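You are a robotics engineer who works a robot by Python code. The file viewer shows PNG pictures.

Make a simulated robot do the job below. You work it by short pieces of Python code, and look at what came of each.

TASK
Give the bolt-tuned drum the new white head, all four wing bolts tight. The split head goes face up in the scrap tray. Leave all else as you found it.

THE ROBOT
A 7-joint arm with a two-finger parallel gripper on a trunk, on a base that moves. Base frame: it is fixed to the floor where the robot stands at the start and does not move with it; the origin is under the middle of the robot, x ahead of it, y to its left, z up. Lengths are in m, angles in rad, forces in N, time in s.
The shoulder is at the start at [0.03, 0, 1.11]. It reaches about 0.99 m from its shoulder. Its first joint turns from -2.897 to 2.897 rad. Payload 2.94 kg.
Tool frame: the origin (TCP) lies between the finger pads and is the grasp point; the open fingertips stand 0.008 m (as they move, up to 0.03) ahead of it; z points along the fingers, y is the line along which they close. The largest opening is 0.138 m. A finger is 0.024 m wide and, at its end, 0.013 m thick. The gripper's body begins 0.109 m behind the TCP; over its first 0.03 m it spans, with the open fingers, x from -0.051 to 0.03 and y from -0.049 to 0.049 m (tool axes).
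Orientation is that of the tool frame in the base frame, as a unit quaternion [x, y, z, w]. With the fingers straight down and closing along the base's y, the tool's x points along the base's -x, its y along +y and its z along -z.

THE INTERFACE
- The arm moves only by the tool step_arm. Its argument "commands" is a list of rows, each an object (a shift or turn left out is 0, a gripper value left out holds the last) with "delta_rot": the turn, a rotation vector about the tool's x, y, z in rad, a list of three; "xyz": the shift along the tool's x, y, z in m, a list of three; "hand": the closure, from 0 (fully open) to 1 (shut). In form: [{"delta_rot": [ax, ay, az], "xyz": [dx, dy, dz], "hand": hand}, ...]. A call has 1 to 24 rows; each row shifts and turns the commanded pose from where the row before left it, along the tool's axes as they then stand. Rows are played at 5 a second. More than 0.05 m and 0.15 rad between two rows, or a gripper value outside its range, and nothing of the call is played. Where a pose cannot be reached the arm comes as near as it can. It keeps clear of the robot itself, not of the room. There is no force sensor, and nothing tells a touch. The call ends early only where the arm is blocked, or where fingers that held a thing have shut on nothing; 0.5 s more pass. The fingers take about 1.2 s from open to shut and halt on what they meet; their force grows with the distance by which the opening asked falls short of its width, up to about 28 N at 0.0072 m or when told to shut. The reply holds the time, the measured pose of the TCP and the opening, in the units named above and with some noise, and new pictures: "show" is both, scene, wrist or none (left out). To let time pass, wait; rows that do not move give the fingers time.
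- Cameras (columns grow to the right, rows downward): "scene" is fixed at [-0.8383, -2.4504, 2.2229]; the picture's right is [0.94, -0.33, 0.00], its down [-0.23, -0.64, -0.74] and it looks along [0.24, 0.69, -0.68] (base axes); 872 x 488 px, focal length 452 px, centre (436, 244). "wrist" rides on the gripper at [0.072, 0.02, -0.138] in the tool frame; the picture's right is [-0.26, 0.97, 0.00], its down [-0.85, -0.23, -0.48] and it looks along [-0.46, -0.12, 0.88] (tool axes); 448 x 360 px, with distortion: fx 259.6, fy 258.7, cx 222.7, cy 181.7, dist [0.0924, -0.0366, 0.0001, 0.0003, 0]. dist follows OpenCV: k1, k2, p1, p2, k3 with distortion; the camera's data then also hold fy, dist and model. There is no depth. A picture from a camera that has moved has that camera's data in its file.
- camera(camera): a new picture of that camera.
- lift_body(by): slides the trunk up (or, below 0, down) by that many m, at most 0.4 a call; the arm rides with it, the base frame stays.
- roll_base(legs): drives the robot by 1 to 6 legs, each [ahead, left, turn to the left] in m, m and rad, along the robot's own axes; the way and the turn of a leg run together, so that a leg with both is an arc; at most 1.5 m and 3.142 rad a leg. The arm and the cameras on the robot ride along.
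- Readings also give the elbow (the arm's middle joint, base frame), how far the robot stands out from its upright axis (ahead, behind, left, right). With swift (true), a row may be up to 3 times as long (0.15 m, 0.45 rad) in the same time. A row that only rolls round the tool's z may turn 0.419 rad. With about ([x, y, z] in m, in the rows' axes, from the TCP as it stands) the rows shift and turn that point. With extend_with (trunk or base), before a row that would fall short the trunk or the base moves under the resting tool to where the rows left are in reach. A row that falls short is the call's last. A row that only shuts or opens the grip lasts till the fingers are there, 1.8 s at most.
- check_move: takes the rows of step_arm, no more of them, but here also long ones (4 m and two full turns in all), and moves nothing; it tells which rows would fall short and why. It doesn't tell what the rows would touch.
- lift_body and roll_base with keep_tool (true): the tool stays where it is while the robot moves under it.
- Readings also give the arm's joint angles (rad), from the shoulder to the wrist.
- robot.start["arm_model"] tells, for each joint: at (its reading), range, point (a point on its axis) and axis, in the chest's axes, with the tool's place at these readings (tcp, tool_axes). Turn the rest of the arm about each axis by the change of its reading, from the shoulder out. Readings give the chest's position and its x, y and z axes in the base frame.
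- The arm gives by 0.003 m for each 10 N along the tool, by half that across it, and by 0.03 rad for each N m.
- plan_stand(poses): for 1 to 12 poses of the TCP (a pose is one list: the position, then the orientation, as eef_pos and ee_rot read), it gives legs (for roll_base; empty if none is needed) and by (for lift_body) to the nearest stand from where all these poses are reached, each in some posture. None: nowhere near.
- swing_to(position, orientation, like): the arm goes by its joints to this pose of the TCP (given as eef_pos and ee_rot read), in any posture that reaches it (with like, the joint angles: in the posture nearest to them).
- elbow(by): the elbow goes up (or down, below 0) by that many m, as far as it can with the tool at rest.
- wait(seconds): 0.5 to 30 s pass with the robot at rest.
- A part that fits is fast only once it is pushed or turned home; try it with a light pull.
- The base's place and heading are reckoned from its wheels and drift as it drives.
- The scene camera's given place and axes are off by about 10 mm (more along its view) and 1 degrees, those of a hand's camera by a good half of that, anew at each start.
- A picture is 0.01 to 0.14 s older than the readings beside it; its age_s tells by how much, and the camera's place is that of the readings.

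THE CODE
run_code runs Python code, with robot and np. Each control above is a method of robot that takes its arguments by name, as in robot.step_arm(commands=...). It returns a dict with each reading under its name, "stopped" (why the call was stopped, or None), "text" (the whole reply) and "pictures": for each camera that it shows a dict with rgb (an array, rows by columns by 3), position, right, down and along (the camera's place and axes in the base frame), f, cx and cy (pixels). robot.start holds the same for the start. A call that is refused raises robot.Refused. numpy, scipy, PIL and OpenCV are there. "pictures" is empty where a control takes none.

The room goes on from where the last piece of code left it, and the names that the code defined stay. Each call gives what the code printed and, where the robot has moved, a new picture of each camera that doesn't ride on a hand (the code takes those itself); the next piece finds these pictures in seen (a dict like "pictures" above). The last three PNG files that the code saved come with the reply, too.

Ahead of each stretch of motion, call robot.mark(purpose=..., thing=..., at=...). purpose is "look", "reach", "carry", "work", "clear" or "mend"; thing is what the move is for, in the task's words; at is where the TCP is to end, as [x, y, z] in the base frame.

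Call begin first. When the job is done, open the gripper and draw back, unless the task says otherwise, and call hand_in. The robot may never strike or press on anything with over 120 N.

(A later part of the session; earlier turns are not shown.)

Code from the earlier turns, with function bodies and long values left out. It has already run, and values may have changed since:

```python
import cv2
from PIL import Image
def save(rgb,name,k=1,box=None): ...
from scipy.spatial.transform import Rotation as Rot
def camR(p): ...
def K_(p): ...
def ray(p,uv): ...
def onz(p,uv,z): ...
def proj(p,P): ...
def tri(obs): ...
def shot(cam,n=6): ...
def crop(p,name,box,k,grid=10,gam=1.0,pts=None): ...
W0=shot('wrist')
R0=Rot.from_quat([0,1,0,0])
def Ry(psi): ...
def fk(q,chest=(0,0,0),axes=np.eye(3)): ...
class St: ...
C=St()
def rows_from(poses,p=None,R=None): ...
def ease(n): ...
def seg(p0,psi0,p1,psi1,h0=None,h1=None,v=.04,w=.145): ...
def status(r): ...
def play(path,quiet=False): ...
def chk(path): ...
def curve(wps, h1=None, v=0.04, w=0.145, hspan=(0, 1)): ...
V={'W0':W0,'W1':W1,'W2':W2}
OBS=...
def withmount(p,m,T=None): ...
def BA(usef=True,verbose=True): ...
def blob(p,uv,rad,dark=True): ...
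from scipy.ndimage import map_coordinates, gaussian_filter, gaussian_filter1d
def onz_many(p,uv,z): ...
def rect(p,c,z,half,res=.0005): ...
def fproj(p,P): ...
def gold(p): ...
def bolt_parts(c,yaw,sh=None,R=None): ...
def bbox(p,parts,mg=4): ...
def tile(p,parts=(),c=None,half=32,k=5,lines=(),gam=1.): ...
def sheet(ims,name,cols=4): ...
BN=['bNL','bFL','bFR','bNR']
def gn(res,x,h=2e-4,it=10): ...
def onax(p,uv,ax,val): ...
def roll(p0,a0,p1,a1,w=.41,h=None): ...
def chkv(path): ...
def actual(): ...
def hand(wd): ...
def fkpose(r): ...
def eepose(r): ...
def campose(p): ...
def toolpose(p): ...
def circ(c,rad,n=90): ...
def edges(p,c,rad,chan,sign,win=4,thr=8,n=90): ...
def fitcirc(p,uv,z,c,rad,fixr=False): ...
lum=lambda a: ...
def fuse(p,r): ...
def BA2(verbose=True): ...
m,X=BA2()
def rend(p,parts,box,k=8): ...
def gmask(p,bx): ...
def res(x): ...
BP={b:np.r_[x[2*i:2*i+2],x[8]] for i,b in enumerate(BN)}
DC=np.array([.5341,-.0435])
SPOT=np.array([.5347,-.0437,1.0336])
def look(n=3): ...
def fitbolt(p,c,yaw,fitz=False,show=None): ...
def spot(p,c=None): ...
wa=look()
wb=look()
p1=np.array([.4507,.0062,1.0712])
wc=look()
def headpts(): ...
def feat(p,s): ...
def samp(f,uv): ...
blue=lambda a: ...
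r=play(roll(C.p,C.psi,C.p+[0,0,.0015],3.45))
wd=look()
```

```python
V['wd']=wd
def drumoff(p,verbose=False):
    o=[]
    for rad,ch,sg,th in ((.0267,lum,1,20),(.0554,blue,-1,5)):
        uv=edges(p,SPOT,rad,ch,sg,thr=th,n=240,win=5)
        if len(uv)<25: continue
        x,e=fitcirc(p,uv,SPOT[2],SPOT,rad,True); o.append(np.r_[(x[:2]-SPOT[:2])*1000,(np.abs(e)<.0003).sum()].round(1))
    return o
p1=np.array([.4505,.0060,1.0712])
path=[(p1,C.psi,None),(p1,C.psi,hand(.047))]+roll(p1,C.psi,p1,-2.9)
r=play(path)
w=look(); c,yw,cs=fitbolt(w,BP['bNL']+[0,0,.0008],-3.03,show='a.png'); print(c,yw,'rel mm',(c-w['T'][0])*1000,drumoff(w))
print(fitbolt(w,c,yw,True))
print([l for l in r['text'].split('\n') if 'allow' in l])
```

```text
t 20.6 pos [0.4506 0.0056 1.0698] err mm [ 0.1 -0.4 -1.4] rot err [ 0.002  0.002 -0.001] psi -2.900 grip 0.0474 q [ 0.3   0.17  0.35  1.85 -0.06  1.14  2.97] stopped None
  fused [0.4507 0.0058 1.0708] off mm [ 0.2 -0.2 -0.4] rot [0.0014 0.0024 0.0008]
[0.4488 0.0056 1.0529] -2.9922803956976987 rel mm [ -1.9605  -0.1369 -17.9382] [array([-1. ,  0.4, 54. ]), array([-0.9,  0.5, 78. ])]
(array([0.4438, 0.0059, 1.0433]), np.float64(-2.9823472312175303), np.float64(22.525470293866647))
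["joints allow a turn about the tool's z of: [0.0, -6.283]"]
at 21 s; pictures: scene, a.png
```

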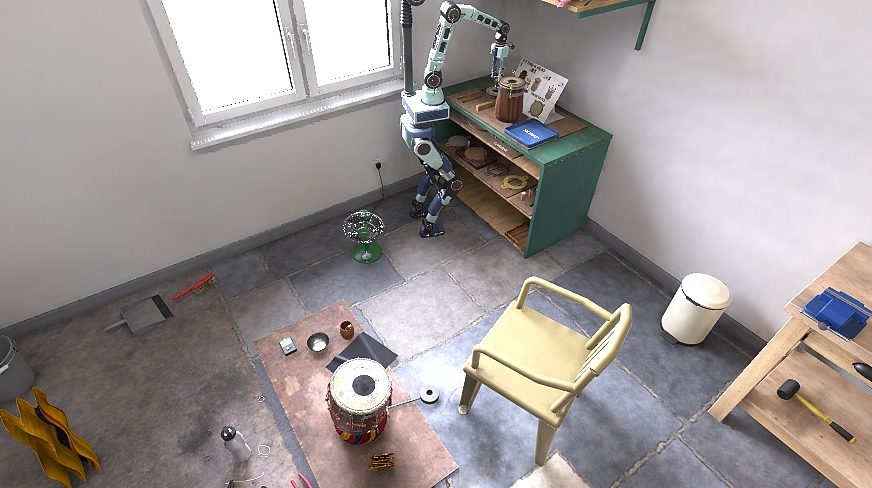

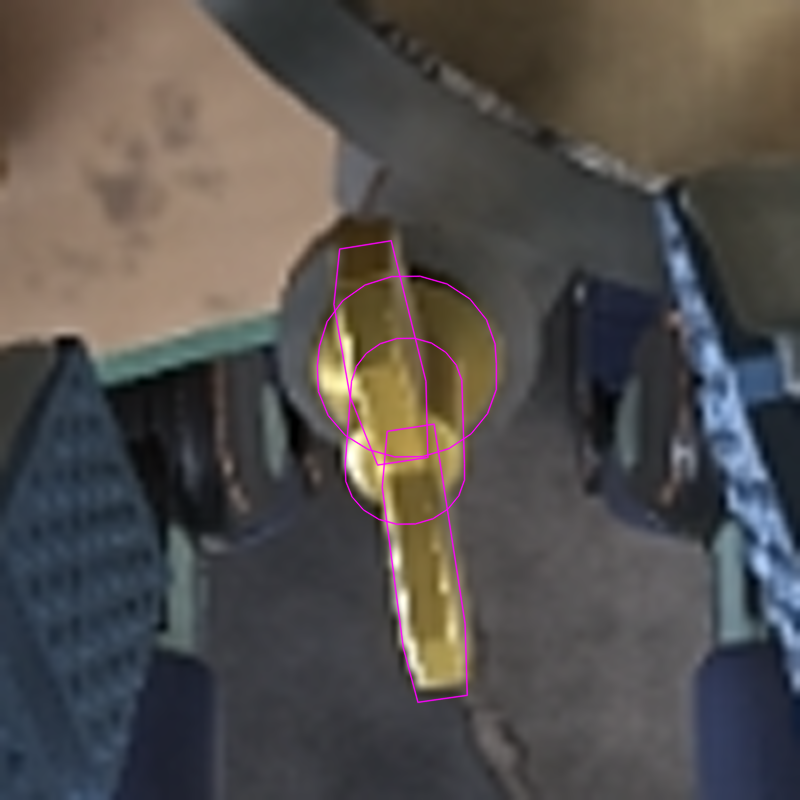

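```python
V['we']=w
def addview(v,holes=True,spot_=True):
    p=withmount(V[v],m)
    if holes:
        for k in holes if isinstance(holes,list) else ['h1','h2','h3','h4']:
            uv=fproj(p,X[k])[0]
            if 7<uv[0]<440 and 7<uv[1]<352:
                b=blob(p,uv,4.3); print(v,k,np.round(np.array(b)-uv,2),end='; ')
                if np.hypot(*(np.array(b)-uv))<2.5: OBS[k][v]=b
    if spot_:
        uv=edges(p,SPOT,.0267,lum,1,thr=20,n=240); x,e=fitcirc(p,uv,SPOT[2],SPOT,.0267,True); OBS['oc'][v]=tuple(fproj(p,np.r_[x[:2],SPOT[2]])[0])
    print()
for v in ['wb','wc','wd','we']: addview(v)
OBS['crackR'].update(wb=(159,186),wc=(270,102),wd=(291.5,134))
OBS['e1']['wb']=blob(wb,(354,169.5),3); OBS['e1']['wc']=blob(wc,(45.3,89.5),3.5); OBS['e4']['wb']=blob(wb,(358.5,233),2.7)
m,X=BA2()
for k in ['h1','h2','h3','h4','e1','e2','e3','e4','nc','oc','bNL','matNR']: print(k,X[k])
```

```text
wb h1 [0.61 0.47]; wb h2 [0.55 0.37]; wb h3 [0.81 0.12]; wb h4 [0.62 0.17]; 
wc h1 [-0.37  0.64]; wc h2 [-0.29  0.8 ]; wc h3 [-0.26  1.02]; wc h4 [-0.23  1.  ]; 
wd h1 [-0.49  0.47]; wd h2 [-0.66  0.62]; wd h3 [-0.83  0.93]; 
we h1 [-0.71  0.25]; we h2 [-0.64  0.35]; we h3 [-0.78  0.47]; we h4 [-0.67  0.53]; 
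mount [-0.0014  0.0011  0.0129 -0.014  -0.002  -0.004 ] sd [0.0003 0.0003 0.0006 0.001  0.0011 0.0016] cost 38.118701008030214
W0 [-0.013   0.1519  0.153   0.2933  0.0891  0.1262]
W1 [ 0.498   0.2321 -0.1651 -0.0049 -1.8273 -0.0418]
W2 [-0.1419  0.1329  0.2713  0.5017 -0.0244  0.7707]
W3 [-0.2049  0.1906 -0.297  -0.1011  0.026  -0.0021]
W4 [-0.4086  0.0655 -0.1496  0.1241  0.5122  0.0983]
W5 [ 0.0947  0.1262 -0.0856  0.1121  0.043   0.0074]
wb [-0.3611 -0.5796  0.0644 -0.0953  0.4332 -1.0677]
wc [ 0.3102 -0.15   -0.0604 -0.0041 -0.1832  0.0794]
wd [-0.0566 -0.355   0.3045  0.2117 -0.8486 -1.9963]
we [ 0.3655 -0.0381 -0.0088 -0.5702  1.0371  1.6285]
fing [ 0.0117  0.0079 -0.0258] [[0.3, -0.2], [0.6, -0.8], [-1.0, 0.3], [-0.8, 1.9], [-0.5, -0.3], [-0.8, -0.7], [0.5, 0.3], [0.7, 0.7], [0.4, -0.1], [0.5, 0.1], [-0.5, 0.2]]
h1 [0.3977 0.1063 0.8279]
h2 [0.4458 0.119  0.8279]
h3 [0.494  0.1316 0.828 ]
h4 [0.5421 0.1443 0.828 ]
e1 [0.5717 0.2208 0.8071]
e2 [0.5322 0.3533 0.8071]
e3 [0.6645 0.3931 0.8072]
e4 [0.7046 0.2606 0.8072]
nc [0.6181 0.3072 0.8087]
oc [ 0.5344 -0.0431  1.0342]
bNL [0.45   0.0061 1.0517]
matNR [ 0.4736 -0.4381  0.7915]
at 21 s; pictures: none, as the robot has not moved
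```

```python
dW=X['oc']-SPOT; SPOT=X['oc'].copy(); DC=DC+dW[:2]
for b in BN: BP[b]=BP[b]+dW
print(BP)
p1=np.array([.4502,.0061,1.0712])
r=play([(p1,C.psi,None),(p1,C.psi,1.)]+roll(p1,C.psi,p1+[0,0,.003],.25))
w=look(); print(drumoff(w))
sheet([tile(w_,c=w_['T'][0]-[0,0,.03],half=50,k=6) for w_ in (wb,w)],'a.png',2)
crop(w,'b.png',(0,0,448,360),2.5,grid=20)
```

```text
{'bNL': array([0.45  , 0.0063, 1.0527]), 'bFL': array([0.5829, 0.0409, 1.0527]), 'bFR': array([ 0.6177, -0.0921,  1.0527]), 'bNR': array([ 0.4847, -0.1267,  1.0527])}
t 23.9 pos [0.4494 0.0047 1.0714] err mm [-0.8 -1.4 -2.8] rot err [-0.     0.002  0.003] psi 0.250 grip 0.0092 q [ 0.64  0.2   0.74  1.86 -0.15  1.14 -0.1 ] stopped None
  fused [0.4496 0.0049 1.0713] off mm [-0.6 -1.2 -2.9] rot [-0.0003  0.0026  0.0036]
[array([ 0.1, -0.5, 82. ]), array([ 0.3, -0.2, 87. ])]
at 24 s; pictures: scene, a.png, b.png
```

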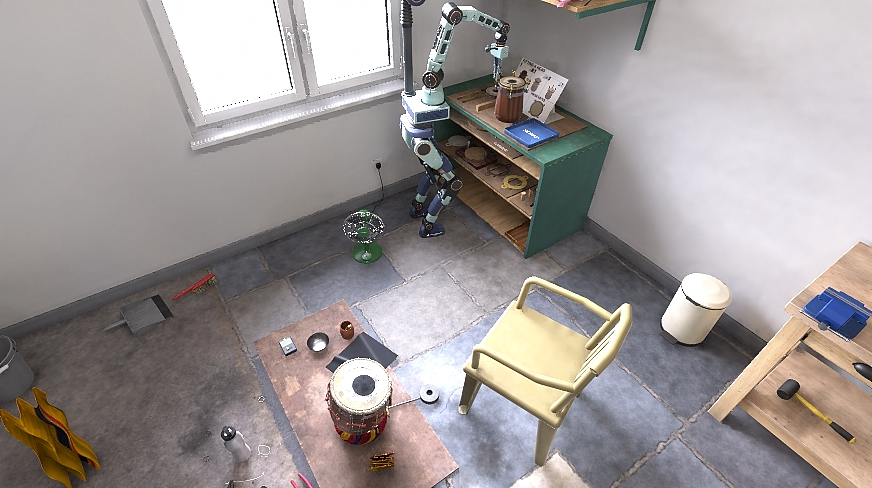

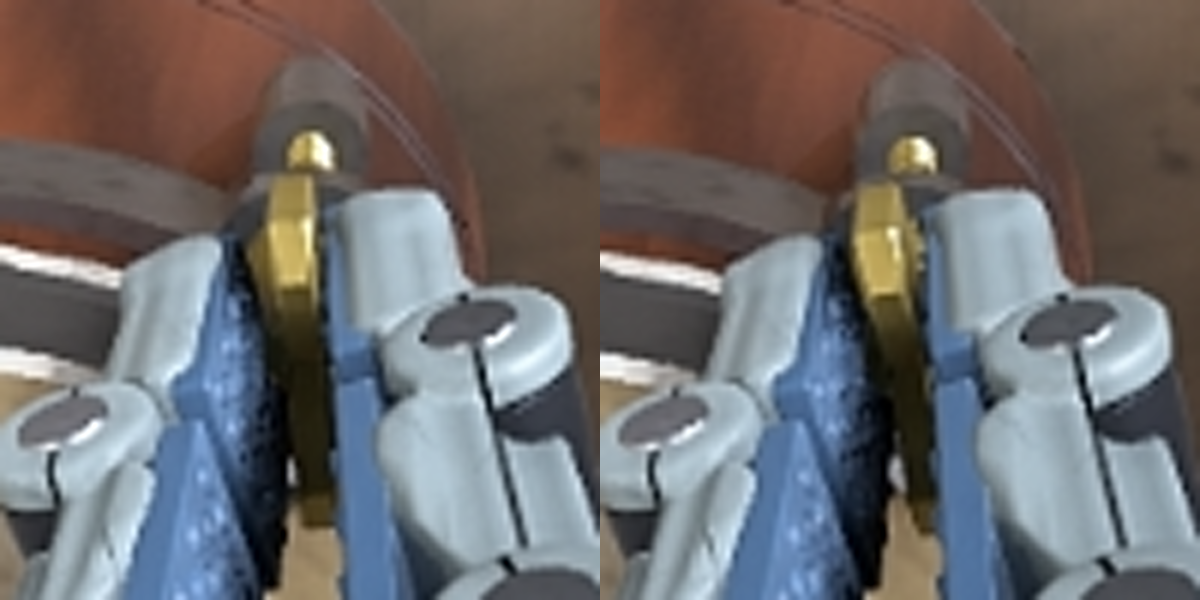

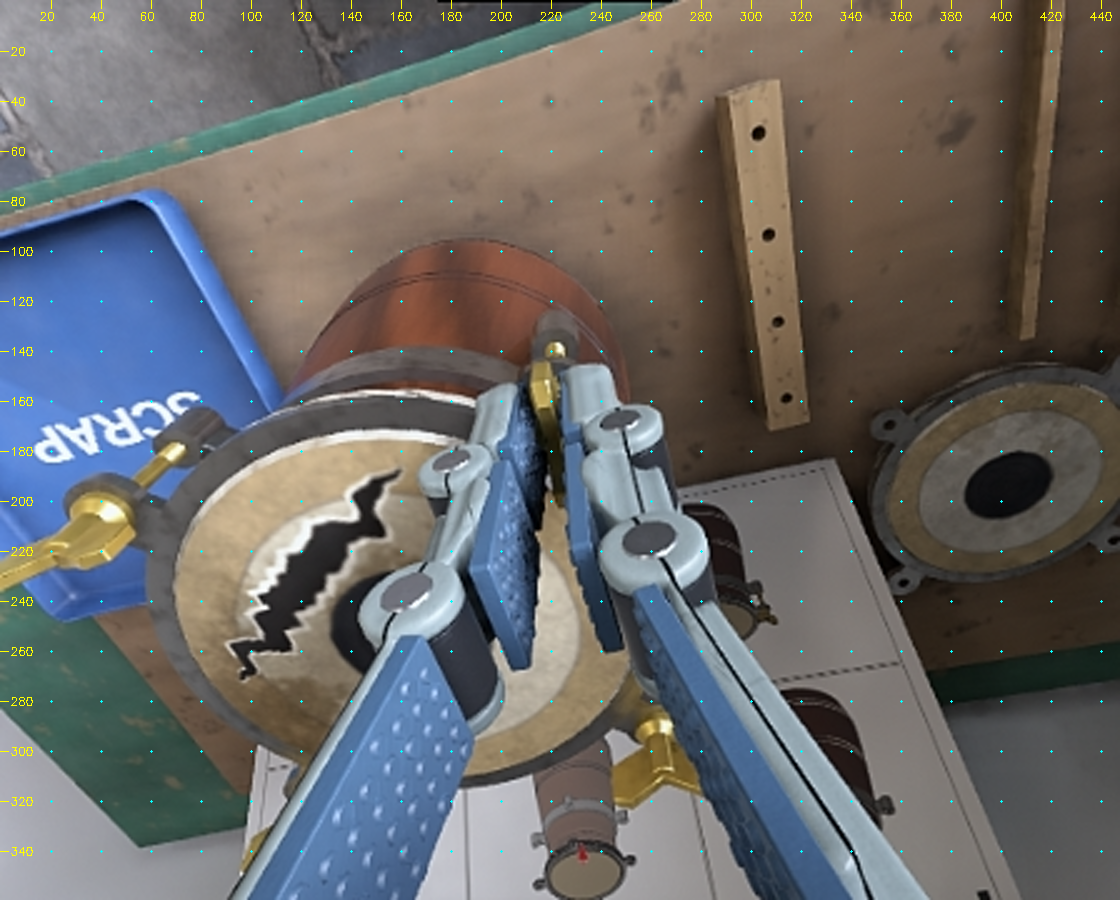

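```python
r=play(roll(C.p,C.psi,C.p+[0,0,.0003],3.05))
w=look(); print(drumoff(w))
sheet([tile(w_,c=w_['T'][0]-[0,0,.03],half=50,k=6) for w_ in (wc,w)],'a.png',2)
```

```text
t 26.0 pos [0.4513 0.006  1.0716] err mm [ 1.1 -0.1 -2.9] rot err [0.    0.002 0.004] psi 3.050 grip 0.0092 q [ 1.03  0.38  1.28  1.85 -0.4   1.2  -2.68] stopped None
  fused [0.4511 0.0057 1.0715] off mm [ 0.9 -0.4 -3. ] rot [-0.0006  0.0019  0.0046]
[array([ 0.1,  0.2, 32. ]), array([ 0.1,  0.3, 75. ])]
at 26 s; pictures: scene, a.png
```

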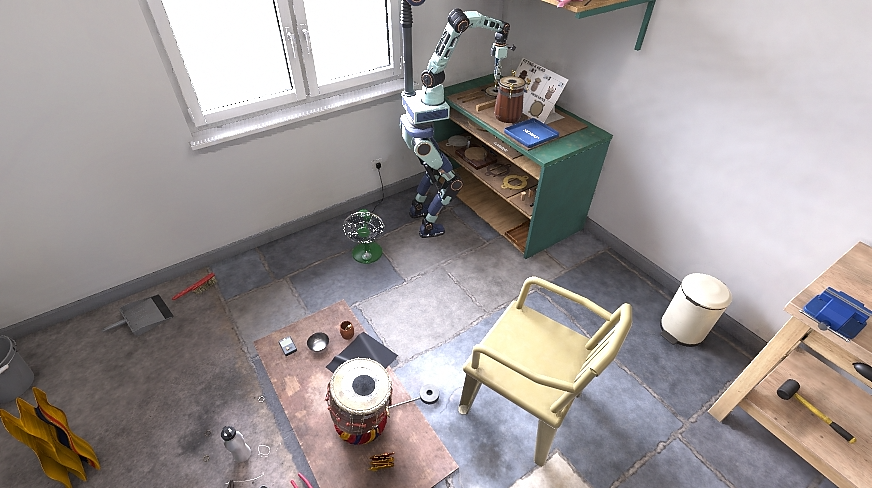

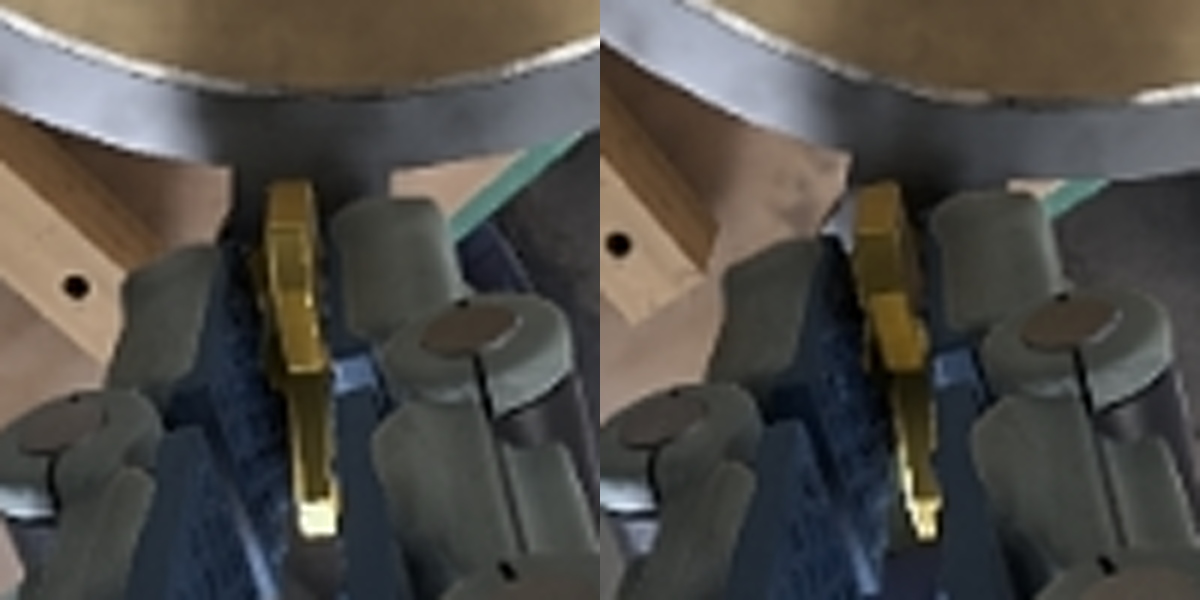

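```python
w_prev=w
r=play([(C.p+[0,0,.002],C.psi,None)])
w=look(); print(drumoff(w))
def shift(a,b,box):
    x0,y0,x1,y1=box
    A=a['rgb'][y0:y1,x0:x1].mean(2).astype(np.float32);B=b['rgb'][y0:y1,x0:x1].mean(2).astype(np.float32)
    try:
        cc,Wm=cv2.findTransformECC(A,B,np.eye(2,3,dtype=np.float32),cv2.MOTION_TRANSLATION,(3,100,1e-5),None,3); return Wm[:,2].round(2),round(cc,3)
    except Exception as e: return None
print('drum',shift(w_prev,w,(200,30,330,138)),'table',shift(w_prev,w,(20,130,160,230)),'bolt',shift(w_prev,w,(210,142,228,205)))
```

```text
t 26.3 pos [0.4514 0.006  1.0716] err mm [ 1.2 -0.1 -4.9] rot err [0.    0.004 0.002] psi 3.050 grip 0.0092 q [ 1.03  0.38  1.28  1.85 -0.39  1.2  -2.68] stopped None
  fused [0.4511 0.0062 1.0708] off mm [ 0.9  0.1 -5.7] rot [0.0001 0.0034 0.0028]
[array([-0.1,  0.5, 37. ]), array([ 0.1,  0.7, 83. ])]
drum (array([0.03, 0.03], dtype=float32), 1.0) table (array([-0.21, -0.16], dtype=float32), 0.998) bolt (array([ 0.01, -0.01], dtype=float32), 0.996)
at 26 s; pictures: scene
```

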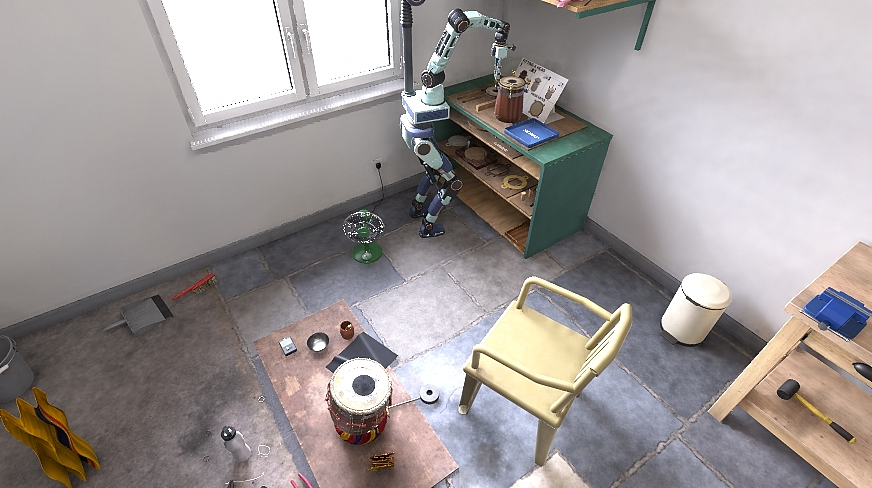

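```python
p1=np.array([.4502,.0062,1.0720])
path=roll(C.p,C.psi,p1,3.3)+[(p1,3.3,hand(.047))]+roll(p1,3.3,p1,-2.9)+[(p1,-2.9,1.)]
print(len(path))
r=play(path)
r=play(roll(p1,C.psi,p1+[0,0,.0045],.25))
w=look(); print(drumoff(w))
sheet([tile(w_,c=w_['T'][0]-[0,0,.03],half=50,k=6) for w_ in (wb,w)],'a.png',2)
```

```text
21
Traceback (most recent call last):
  File "code30", line 5, in <module>
    r=play(path)
  File "code4", line 51, in play
    r=robot.step_arm(commands=rows)
Refused: row 1 steps farther than a row can; nothing moved
at 26 s; pictures: scene
```

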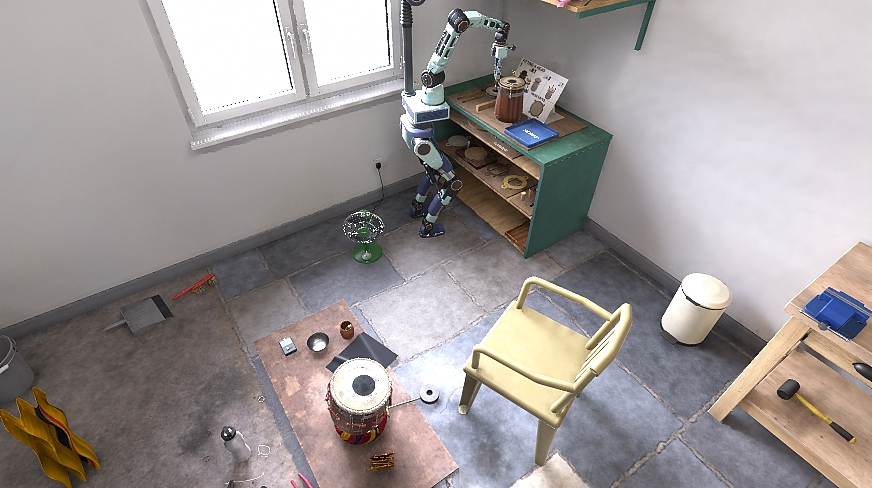

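```python
path=seg(C.p,C.psi,p1,3.3)+[(p1,3.3,hand(.047))]+roll(p1,3.3,p1,-2.9)+[(p1,-2.9,1.)]
print(len(path))
r=play(path)
r=play(roll(p1,C.psi,p1+[0,0,.0045],.25))
w=look(); print(drumoff(w))
sheet([tile(w_,c=w_['T'][0]-[0,0,.03],half=50,k=6) for w_ in (wb,w)],'a.png',2)
```

```text
22
t 32.4 pos [0.4509 0.006  1.0716] err mm [ 0.7 -0.2 -0.4] rot err [-0.     0.002 -0.003] psi -2.900 grip 0.0098 q [ 0.3   0.16  0.35  1.85 -0.06  1.14  2.97] stopped None
t 34.9 pos [0.4521 0.0048 1.0724] err mm [ 1.9 -1.4 -4.1] rot err [-0.     0.004 -0.003] psi 0.250 grip 0.0098 q [ 0.64  0.2   0.74  1.85 -0.15  1.15 -0.1 ] stopped None
  fused [0.4512 0.0045 1.0719] off mm [ 1.  -1.7 -4.6] rot [-0.0008  0.0037 -0.0021]
[array([ 0.5, -0.7, 84. ]), array([ 0.6, -0.6, 70. ])]
at 35 s; pictures: scene, a.png
```

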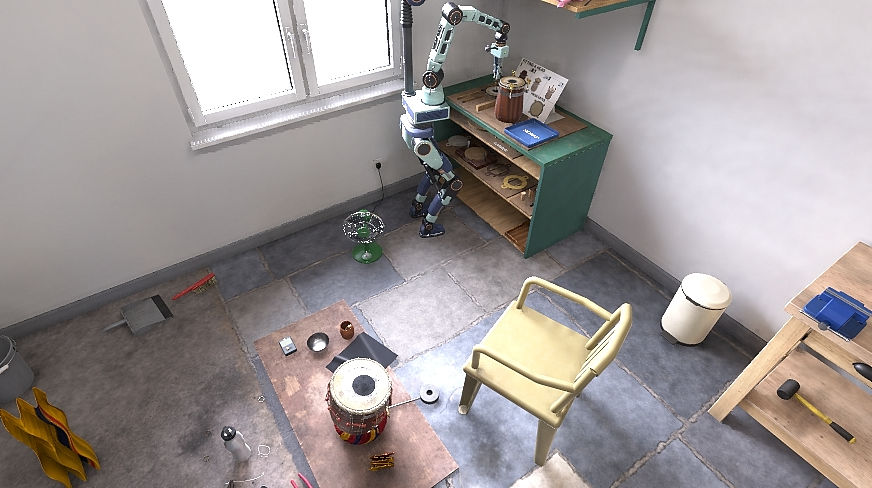

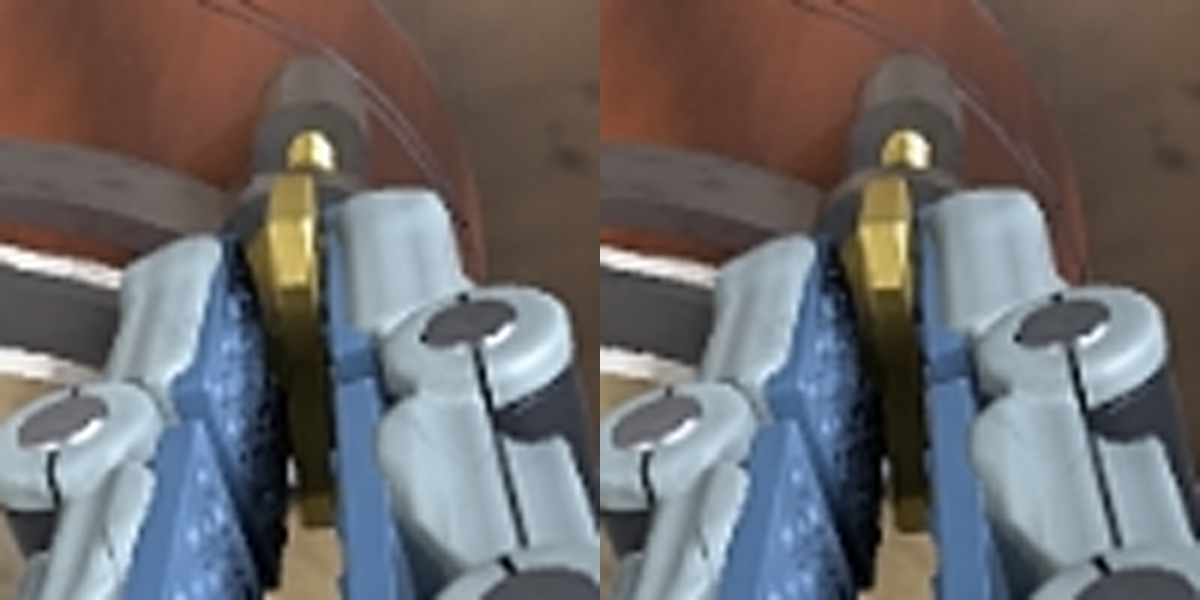

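```python
r=play(roll(C.p,C.psi,C.p+[0,0,.0003],3.3))
w=look(); print(drumoff(w))
sheet([tile(w_,c=w_['T'][0]-[0,0,.03],half=50,k=6) for w_ in (wd,w)],'a.png',2)
```

```text
t 37.3 pos [0.4496 0.0044 1.0724] err mm [-0.6 -1.8 -4.4] rot err [0.002 0.    0.004] psi 3.300 grip 0.0098 q [ 1.09  0.45  1.39  1.85 -0.47  1.24 -2.86] stopped None
  fused [0.4499 0.0043 1.0723] off mm [-0.3 -1.9 -4.5] rot [ 0.0015 -0.0003  0.0046]
[array([-0.3, -0.6, 44. ]), array([-0.1, -0.3, 80. ])]
at 37 s; pictures: scene, a.png
```

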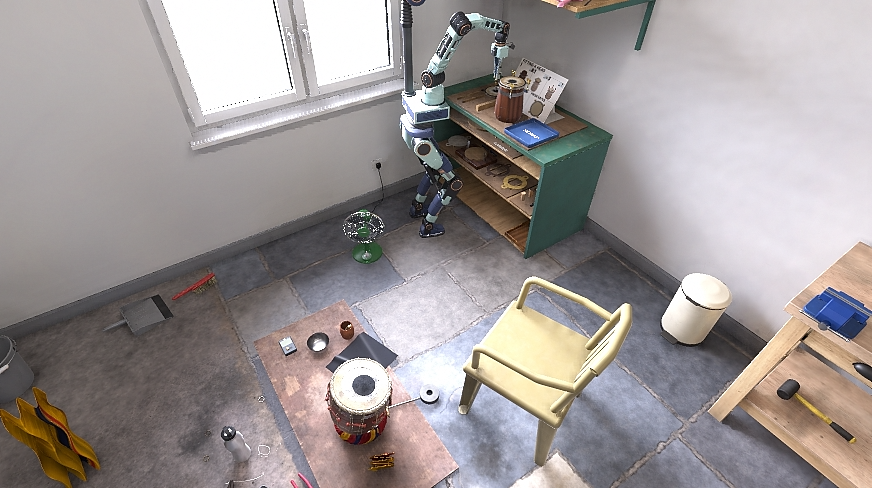

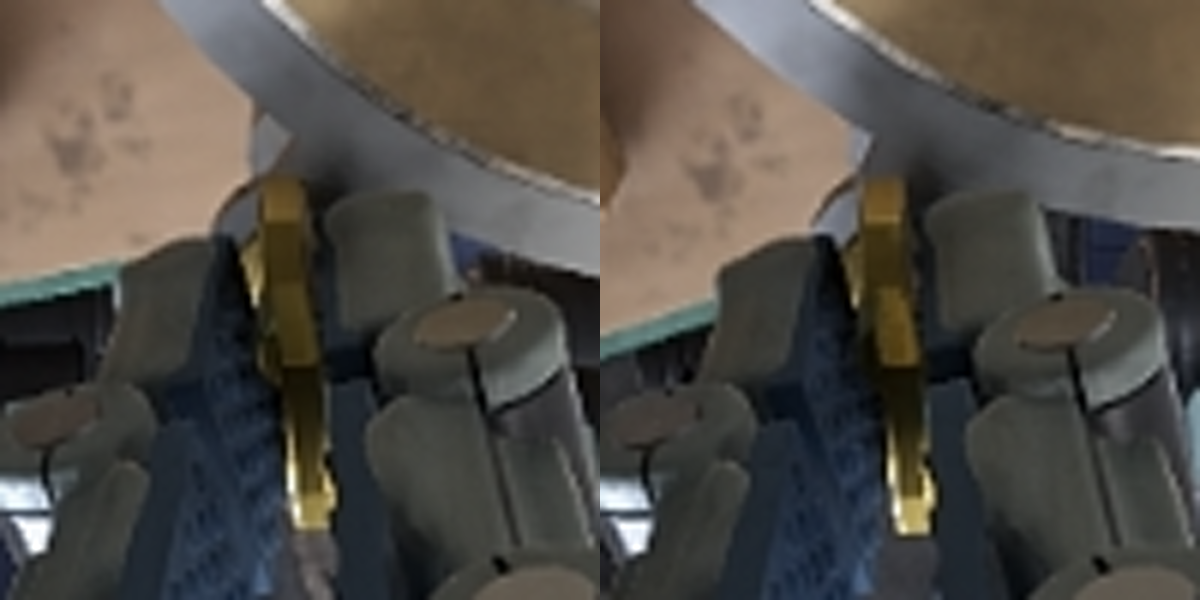

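```python
p1=np.array([.4502,.0060,1.0728])
path=[(p1,3.3,None),(p1,3.3,hand(.047))]+roll(p1,3.3,p1,-2.9)
r=play(path)
w=look(); V['wf']=w; print(drumoff(w))
r=play([(p1,-2.9,1.)]+roll(p1,C.psi,p1+[0,0,.0045],.25))
w=look(); print(drumoff(w))
sheet([tile(w_,c=w_['T'][0]-[0,0,.03],half=50,k=6) for w_ in (V['we'],V['wf'],wb,w)],'a.png',2)
```

```text
t 42.1 pos [0.452  0.0045 1.0711] err mm [ 1.8 -1.5 -1.7] rot err [ 0.006  0.001 -0.005] psi -2.900 grip 0.0472 q [ 0.35  0.17  0.4   1.85 -0.06  1.14  2.98] stopped None
  fused [0.4509 0.0049 1.0716] off mm [ 0.7 -1.1 -1.2] rot [ 0.0053  0.0009 -0.0041]
[array([-0.3, -0.5, 63. ]), array([-0.1, -0.4, 82. ])]
t 45.1 pos [0.4511 0.0043 1.0724] err mm [ 0.9 -1.7 -4.9] rot err [-0.     0.002 -0.001] psi 0.250 grip 0.0098 q [ 0.67  0.2   0.78  1.85 -0.16  1.15 -0.09] stopped None
  fused [0.4509 0.0043 1.0725] off mm [ 0.7 -1.7 -4.8] rot [-0.0011  0.0029 -0.0011]
[array([ 0.7, -0.3, 76. ]), array([ 1.2, -0.5, 61. ])]
at 45 s; pictures: scene, a.png
```

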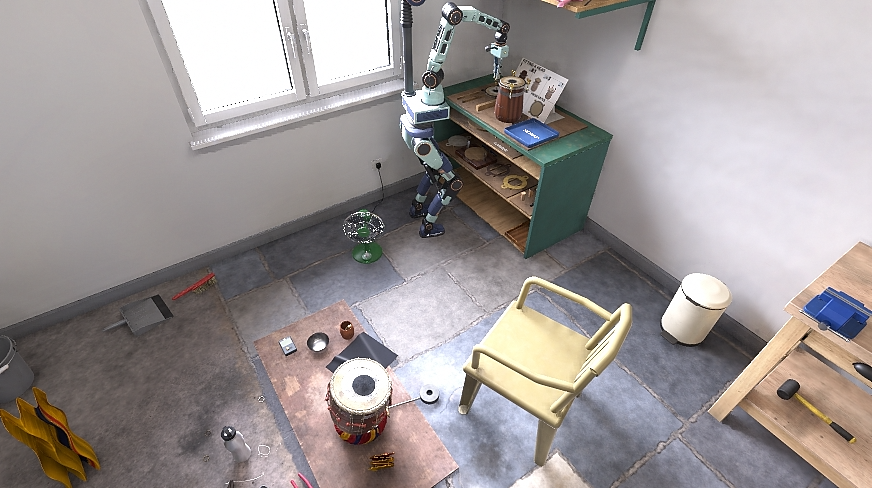

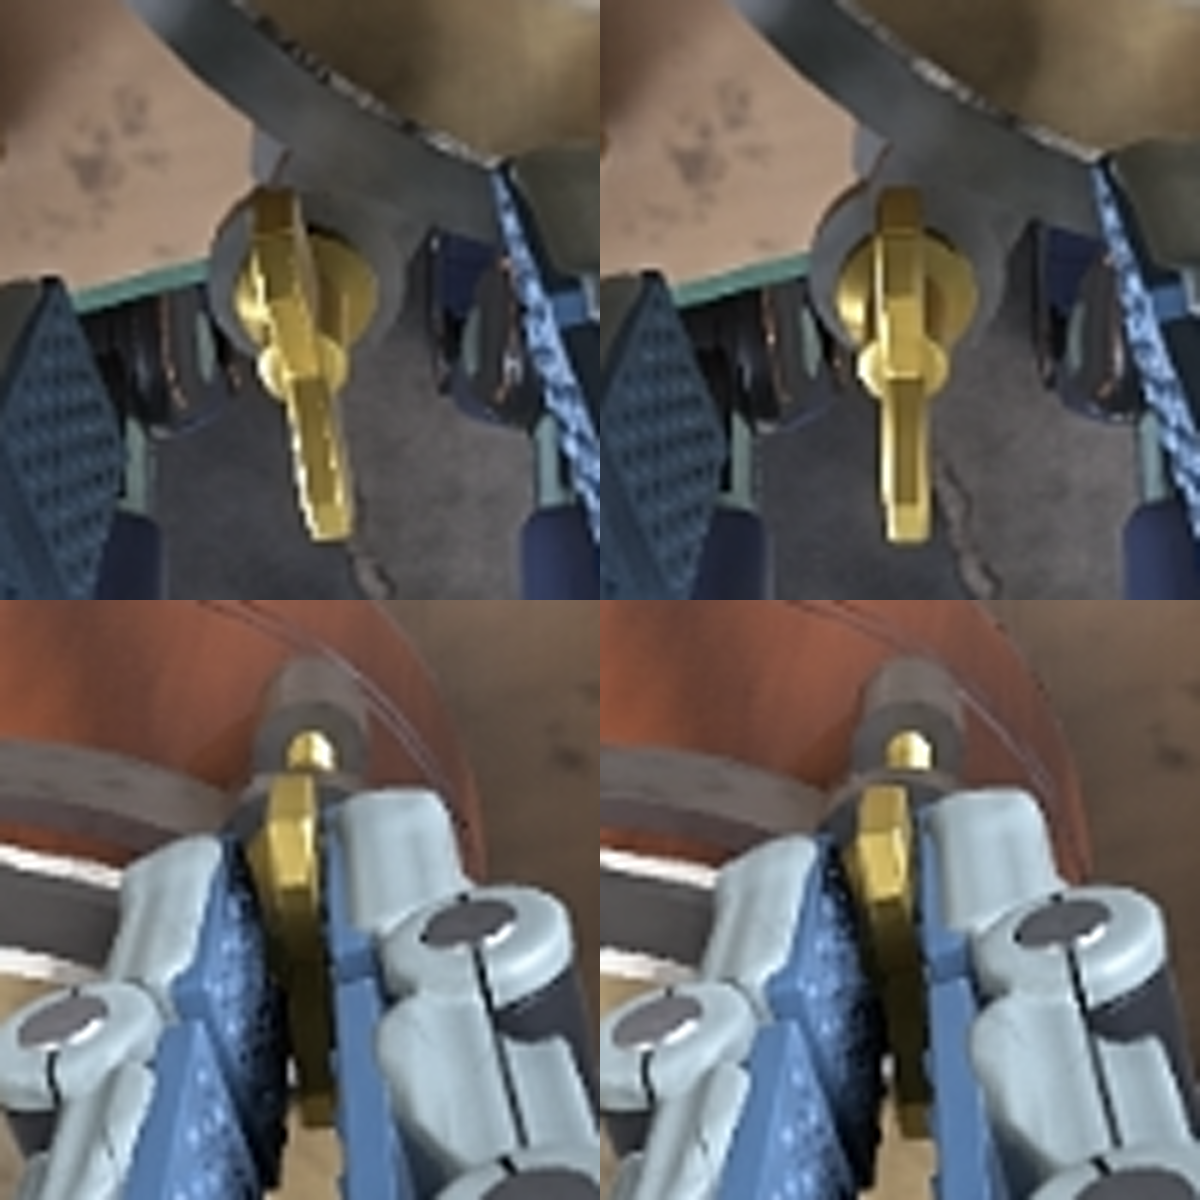

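```python
V['wg']=w
a,b=V['we'],V['wf']
print('hoop',shift(a,b,(205,112,250,140)))
def prof(p,x0,x1,y0,y1): return p['rgb'][y0:y1,x0:x1].astype(float).mean(1)
ims=[]
for p in (a,b):
    im=cv2.resize(p['rgb'][135:210,198:246],None,fx=14,fy=14,interpolation=cv2.INTER_CUBIC); im=(255*(im/255.)**.7).astype(np.uint8)
    ims.append(im)
im=np.hstack(ims)
for y in range(140,210,5): im[int((y-135+.5)*14),::6]=(0,255,255)
Image.fromarray(im).save('a.png')
print('hoop',shift(wb,w,(120,150,185,200)),'lug',shift(wb,w,(210,120,234,142)),'bolt',shift(wb,w,(212,143,226,170)))
```

```text
hoop (array([0.39, 0.17], dtype=float32), 0.899)
hoop (array([2.22, 0.7 ], dtype=float32), 0.964) lug (array([ 0.53, -0.05], dtype=float32), 0.986) bolt (array([-0.33,  1.91], dtype=float32), 0.967)
at 45 s; pictures: a.png
```

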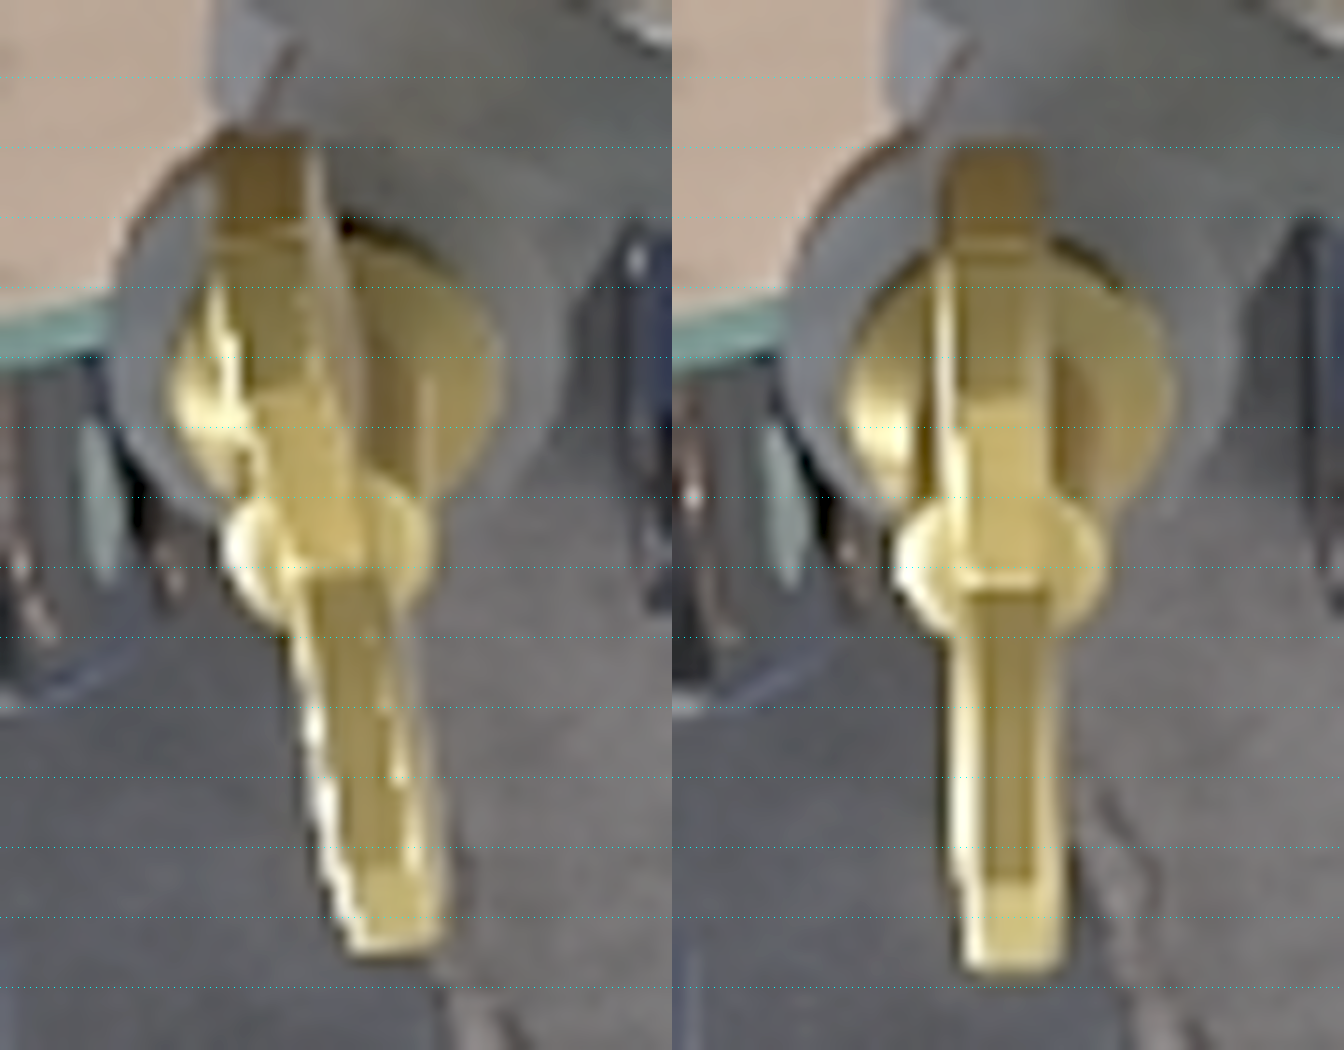

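```python
def zerr(r): return ((fkpose(r)[0][2]+r['eef_pos'][2])/2-C.p[2])*1000
r=play(roll(C.p,C.psi,C.p+[0,0,.0003],3.3)); print('turns 3.7 zerr',zerr(r))
if zerr(r)<-3:
    p1=np.array([.4503,.0058,1.0737])
    r=play([(p1,3.3,None),(p1,3.3,hand(.047))]+roll(p1,3.3,p1,-2.9)+[(p1,-2.9,1.)])
    r=play(roll(p1,C.psi,p1+[0,0,.0045],.25)); print('turns 4.2 zerr',zerr(r))
    if zerr(r)<-3:
        r=play(roll(C.p,C.psi,C.p+[0,0,.0003],3.3)); print('turns 4.7 zerr',zerr(r))
w=look(); print(drumoff(w))
sheet([tile(w_,c=w_['T'][0]-[0,0,.03],half=50,k=6) for w_ in (wb,wd,w)],'a.png',3)
```

```text
t 47.5 pos [0.4508 0.0044 1.0723] err mm [ 0.6 -1.6 -5.3] rot err [-0.     0.004 -0.002] psi 3.300 grip 0.0098 q [ 1.09  0.46  1.39  1.85 -0.48  1.24 -2.85] stopped None
turns 3.7 zerr -5.0826353144770575
t 53.2 pos [0.4504 0.0052 1.0713] err mm [ 0.1 -0.6 -2.4] rot err [0.002 0.004 0.001] psi -2.900 grip 0.0098 q [ 0.33  0.17  0.38  1.85 -0.07  1.14  2.97] stopped None
t 55.6 pos [0.4492 0.0055 1.0771] err mm [-1.1 -0.3 -1.1] rot err [ 0.002 -0.002  0.005] psi 0.250 grip 0.0098 q [ 0.68  0.2   0.78  1.85 -0.15  1.16 -0.1 ] stopped None
turns 4.2 zerr -1.4211047283623213
  fused [0.4497 0.0051 1.0769] off mm [-0.6 -0.7 -1.3] rot [ 0.0018 -0.0013  0.0036]
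[array([-1.2,  0.4, 81. ]), array([-0.8,  0.3, 80. ])]
at 56 s; pictures: scene, a.png
```

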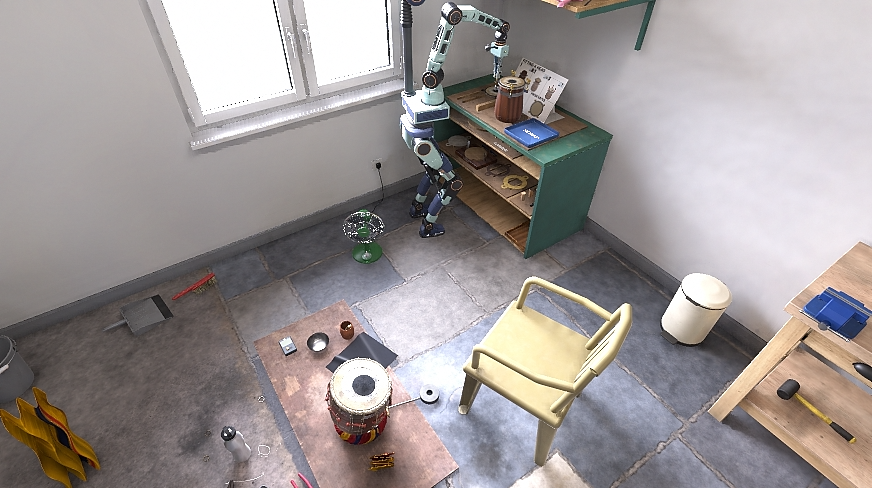

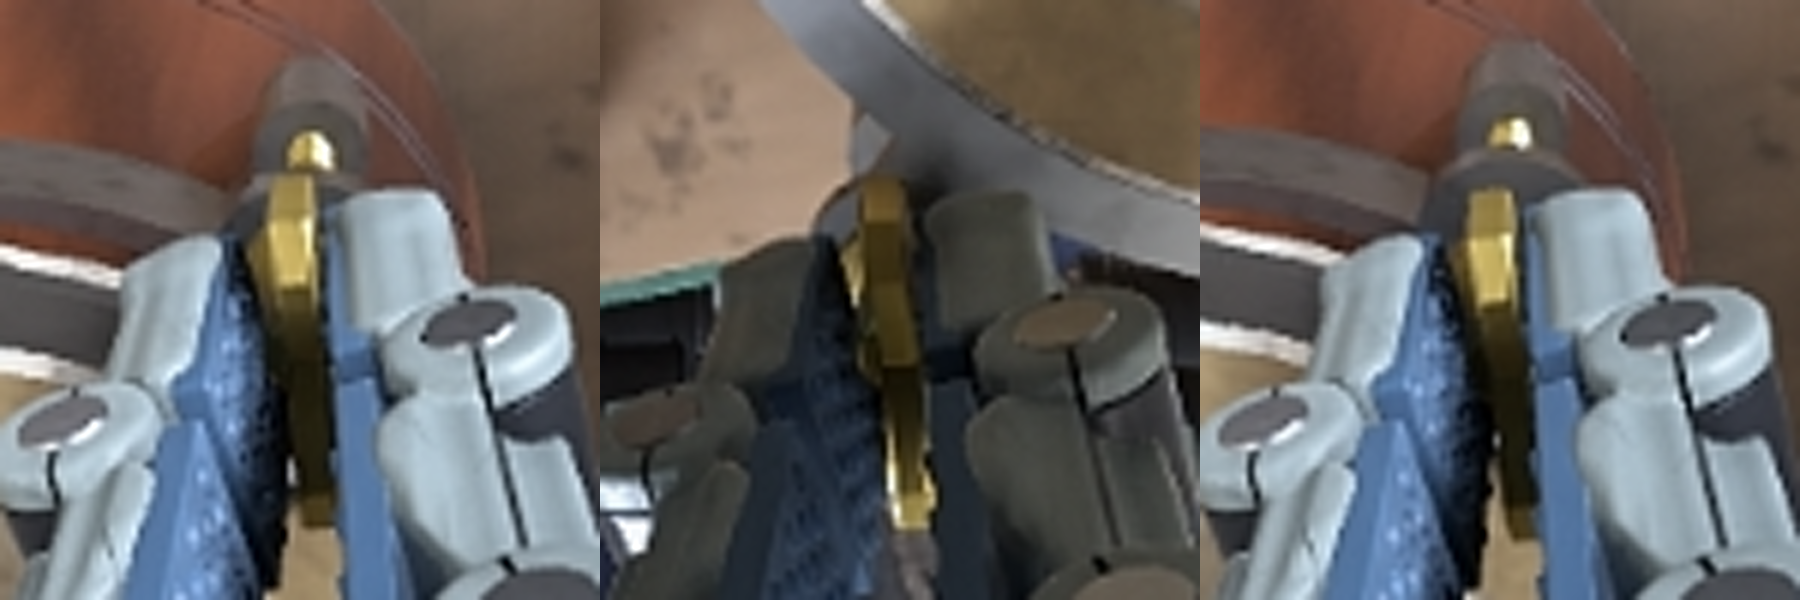

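```python
print(tri([(withmount(V['W4'],m),(371.5,77)),(withmount(V['W5'],m),(408.5,86.7)),(withmount(V['W3'],m),(284,203))]))
print(tri([(withmount(V['wb'],m),(68,176.5)),(withmount(V['W2'],m),(65,56.3)),(withmount(V['W1'],m),(195.8,166)),(withmount(V['W0'],m),(338.7,227.5))]))
robot.mark(purpose='carry',thing='near-left wing bolt',at=[.3977,.1063,.875])
r=play(seg(C.p,C.psi,C.p+[0,0,.055],C.psi,v=.015))
w=look(6); V['wh']=w; print(drumoff(w))
sheet([tile(w,c=w['T'][0]-[0,0,.05],half=45,k=11)],'a.png',1)
```

```text
(array([0.5831, 0.0417, 0.9919]), [0.0003, 0.0002, 0.0001])
(array([ 0.4861, -0.1275,  0.991 ]), [0.0003, 0.0001, 0.0006, 0.0004])
t 57.1 pos [0.4488 0.0055 1.1321] err mm [-1.5 -0.3 -1.1] rot err [ 0.    -0.002  0.003] psi 0.250 grip 0.0098 q [ 0.69  0.15  0.78  1.73 -0.11  1.31 -0.14] stopped None
  fused [0.4497 0.0056 1.1323] off mm [-0.6 -0.2 -0.9] rot [ 0.0005 -0.0024  0.0026]
[array([-1.4,  0.1, 72. ]), array([-0.8, -0.2, 55. ])]
at 57 s; pictures: scene, a.png
```

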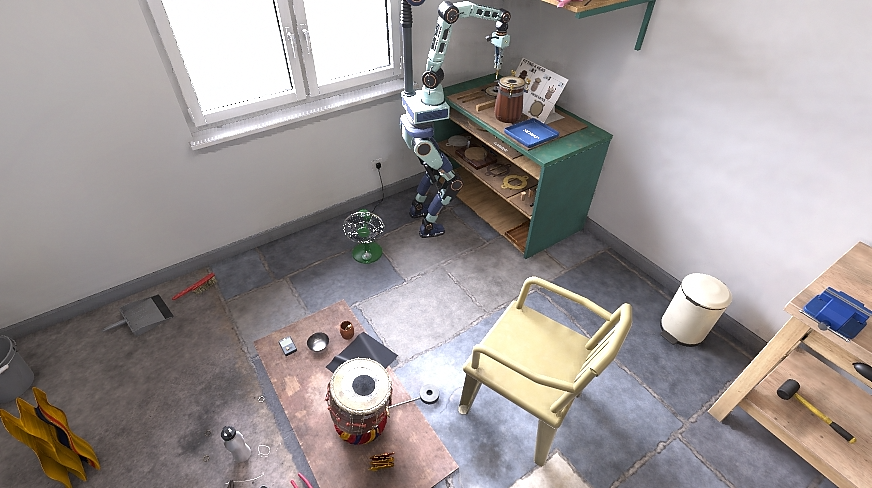

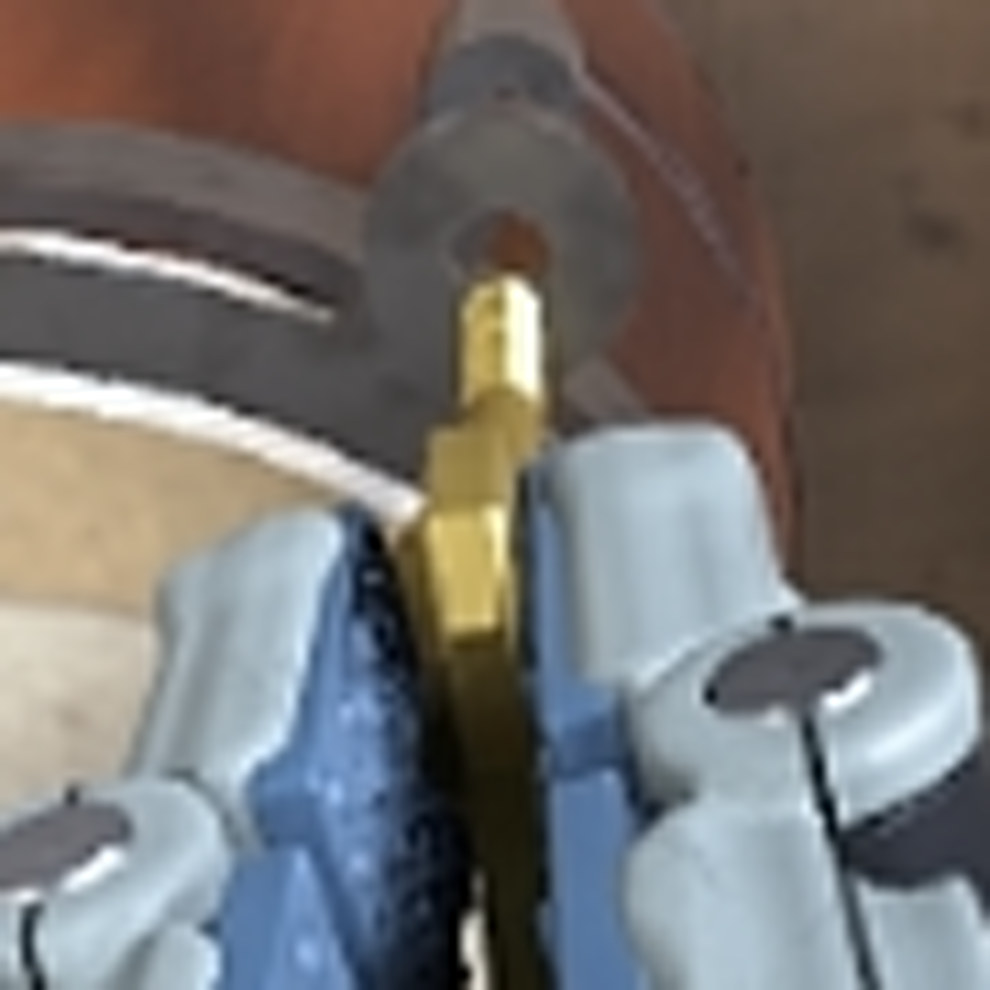

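```python
CT=withmount(W0,m,(np.zeros(3),Rot.identity()))
def intool(p):
    q=dict(CT); q['rgb']=p['rgb']; return q
crop(w,'a.png',(205,118,240,175),17,grid=5)
for z in (.07,.075,.08,.085,.09): print(z,fproj(CT,[[0,0,z],[.003*.965,.003*.26,z]]).round(1).tolist())
def toolbolt(c,yaw,tilt=(0,0)):
    return bolt_parts(np.array(c),0,R=Rot.from_rotvec([tilt[0],tilt[1],0])*Rot.from_euler('z',yaw)*R0)
sheet([tile(intool(w),toolbolt([0,0,.0149],.15),half=40,k=8),tile(intool(wb),toolbolt([0,0,.0174],.15),half=40,k=8)],'b.png',2)
```

```text
0.07 [[221.4, 142.9], [221.4, 139.3]]
0.075 [[221.5, 140.7], [221.4, 137.2]]
0.08 [[221.5, 138.6], [221.5, 135.1]]
0.085 [[221.5, 136.5], [221.5, 133.1]]
0.09 [[221.6, 134.6], [221.6, 131.2]]
at 57 s; pictures: a.png, b.png
```

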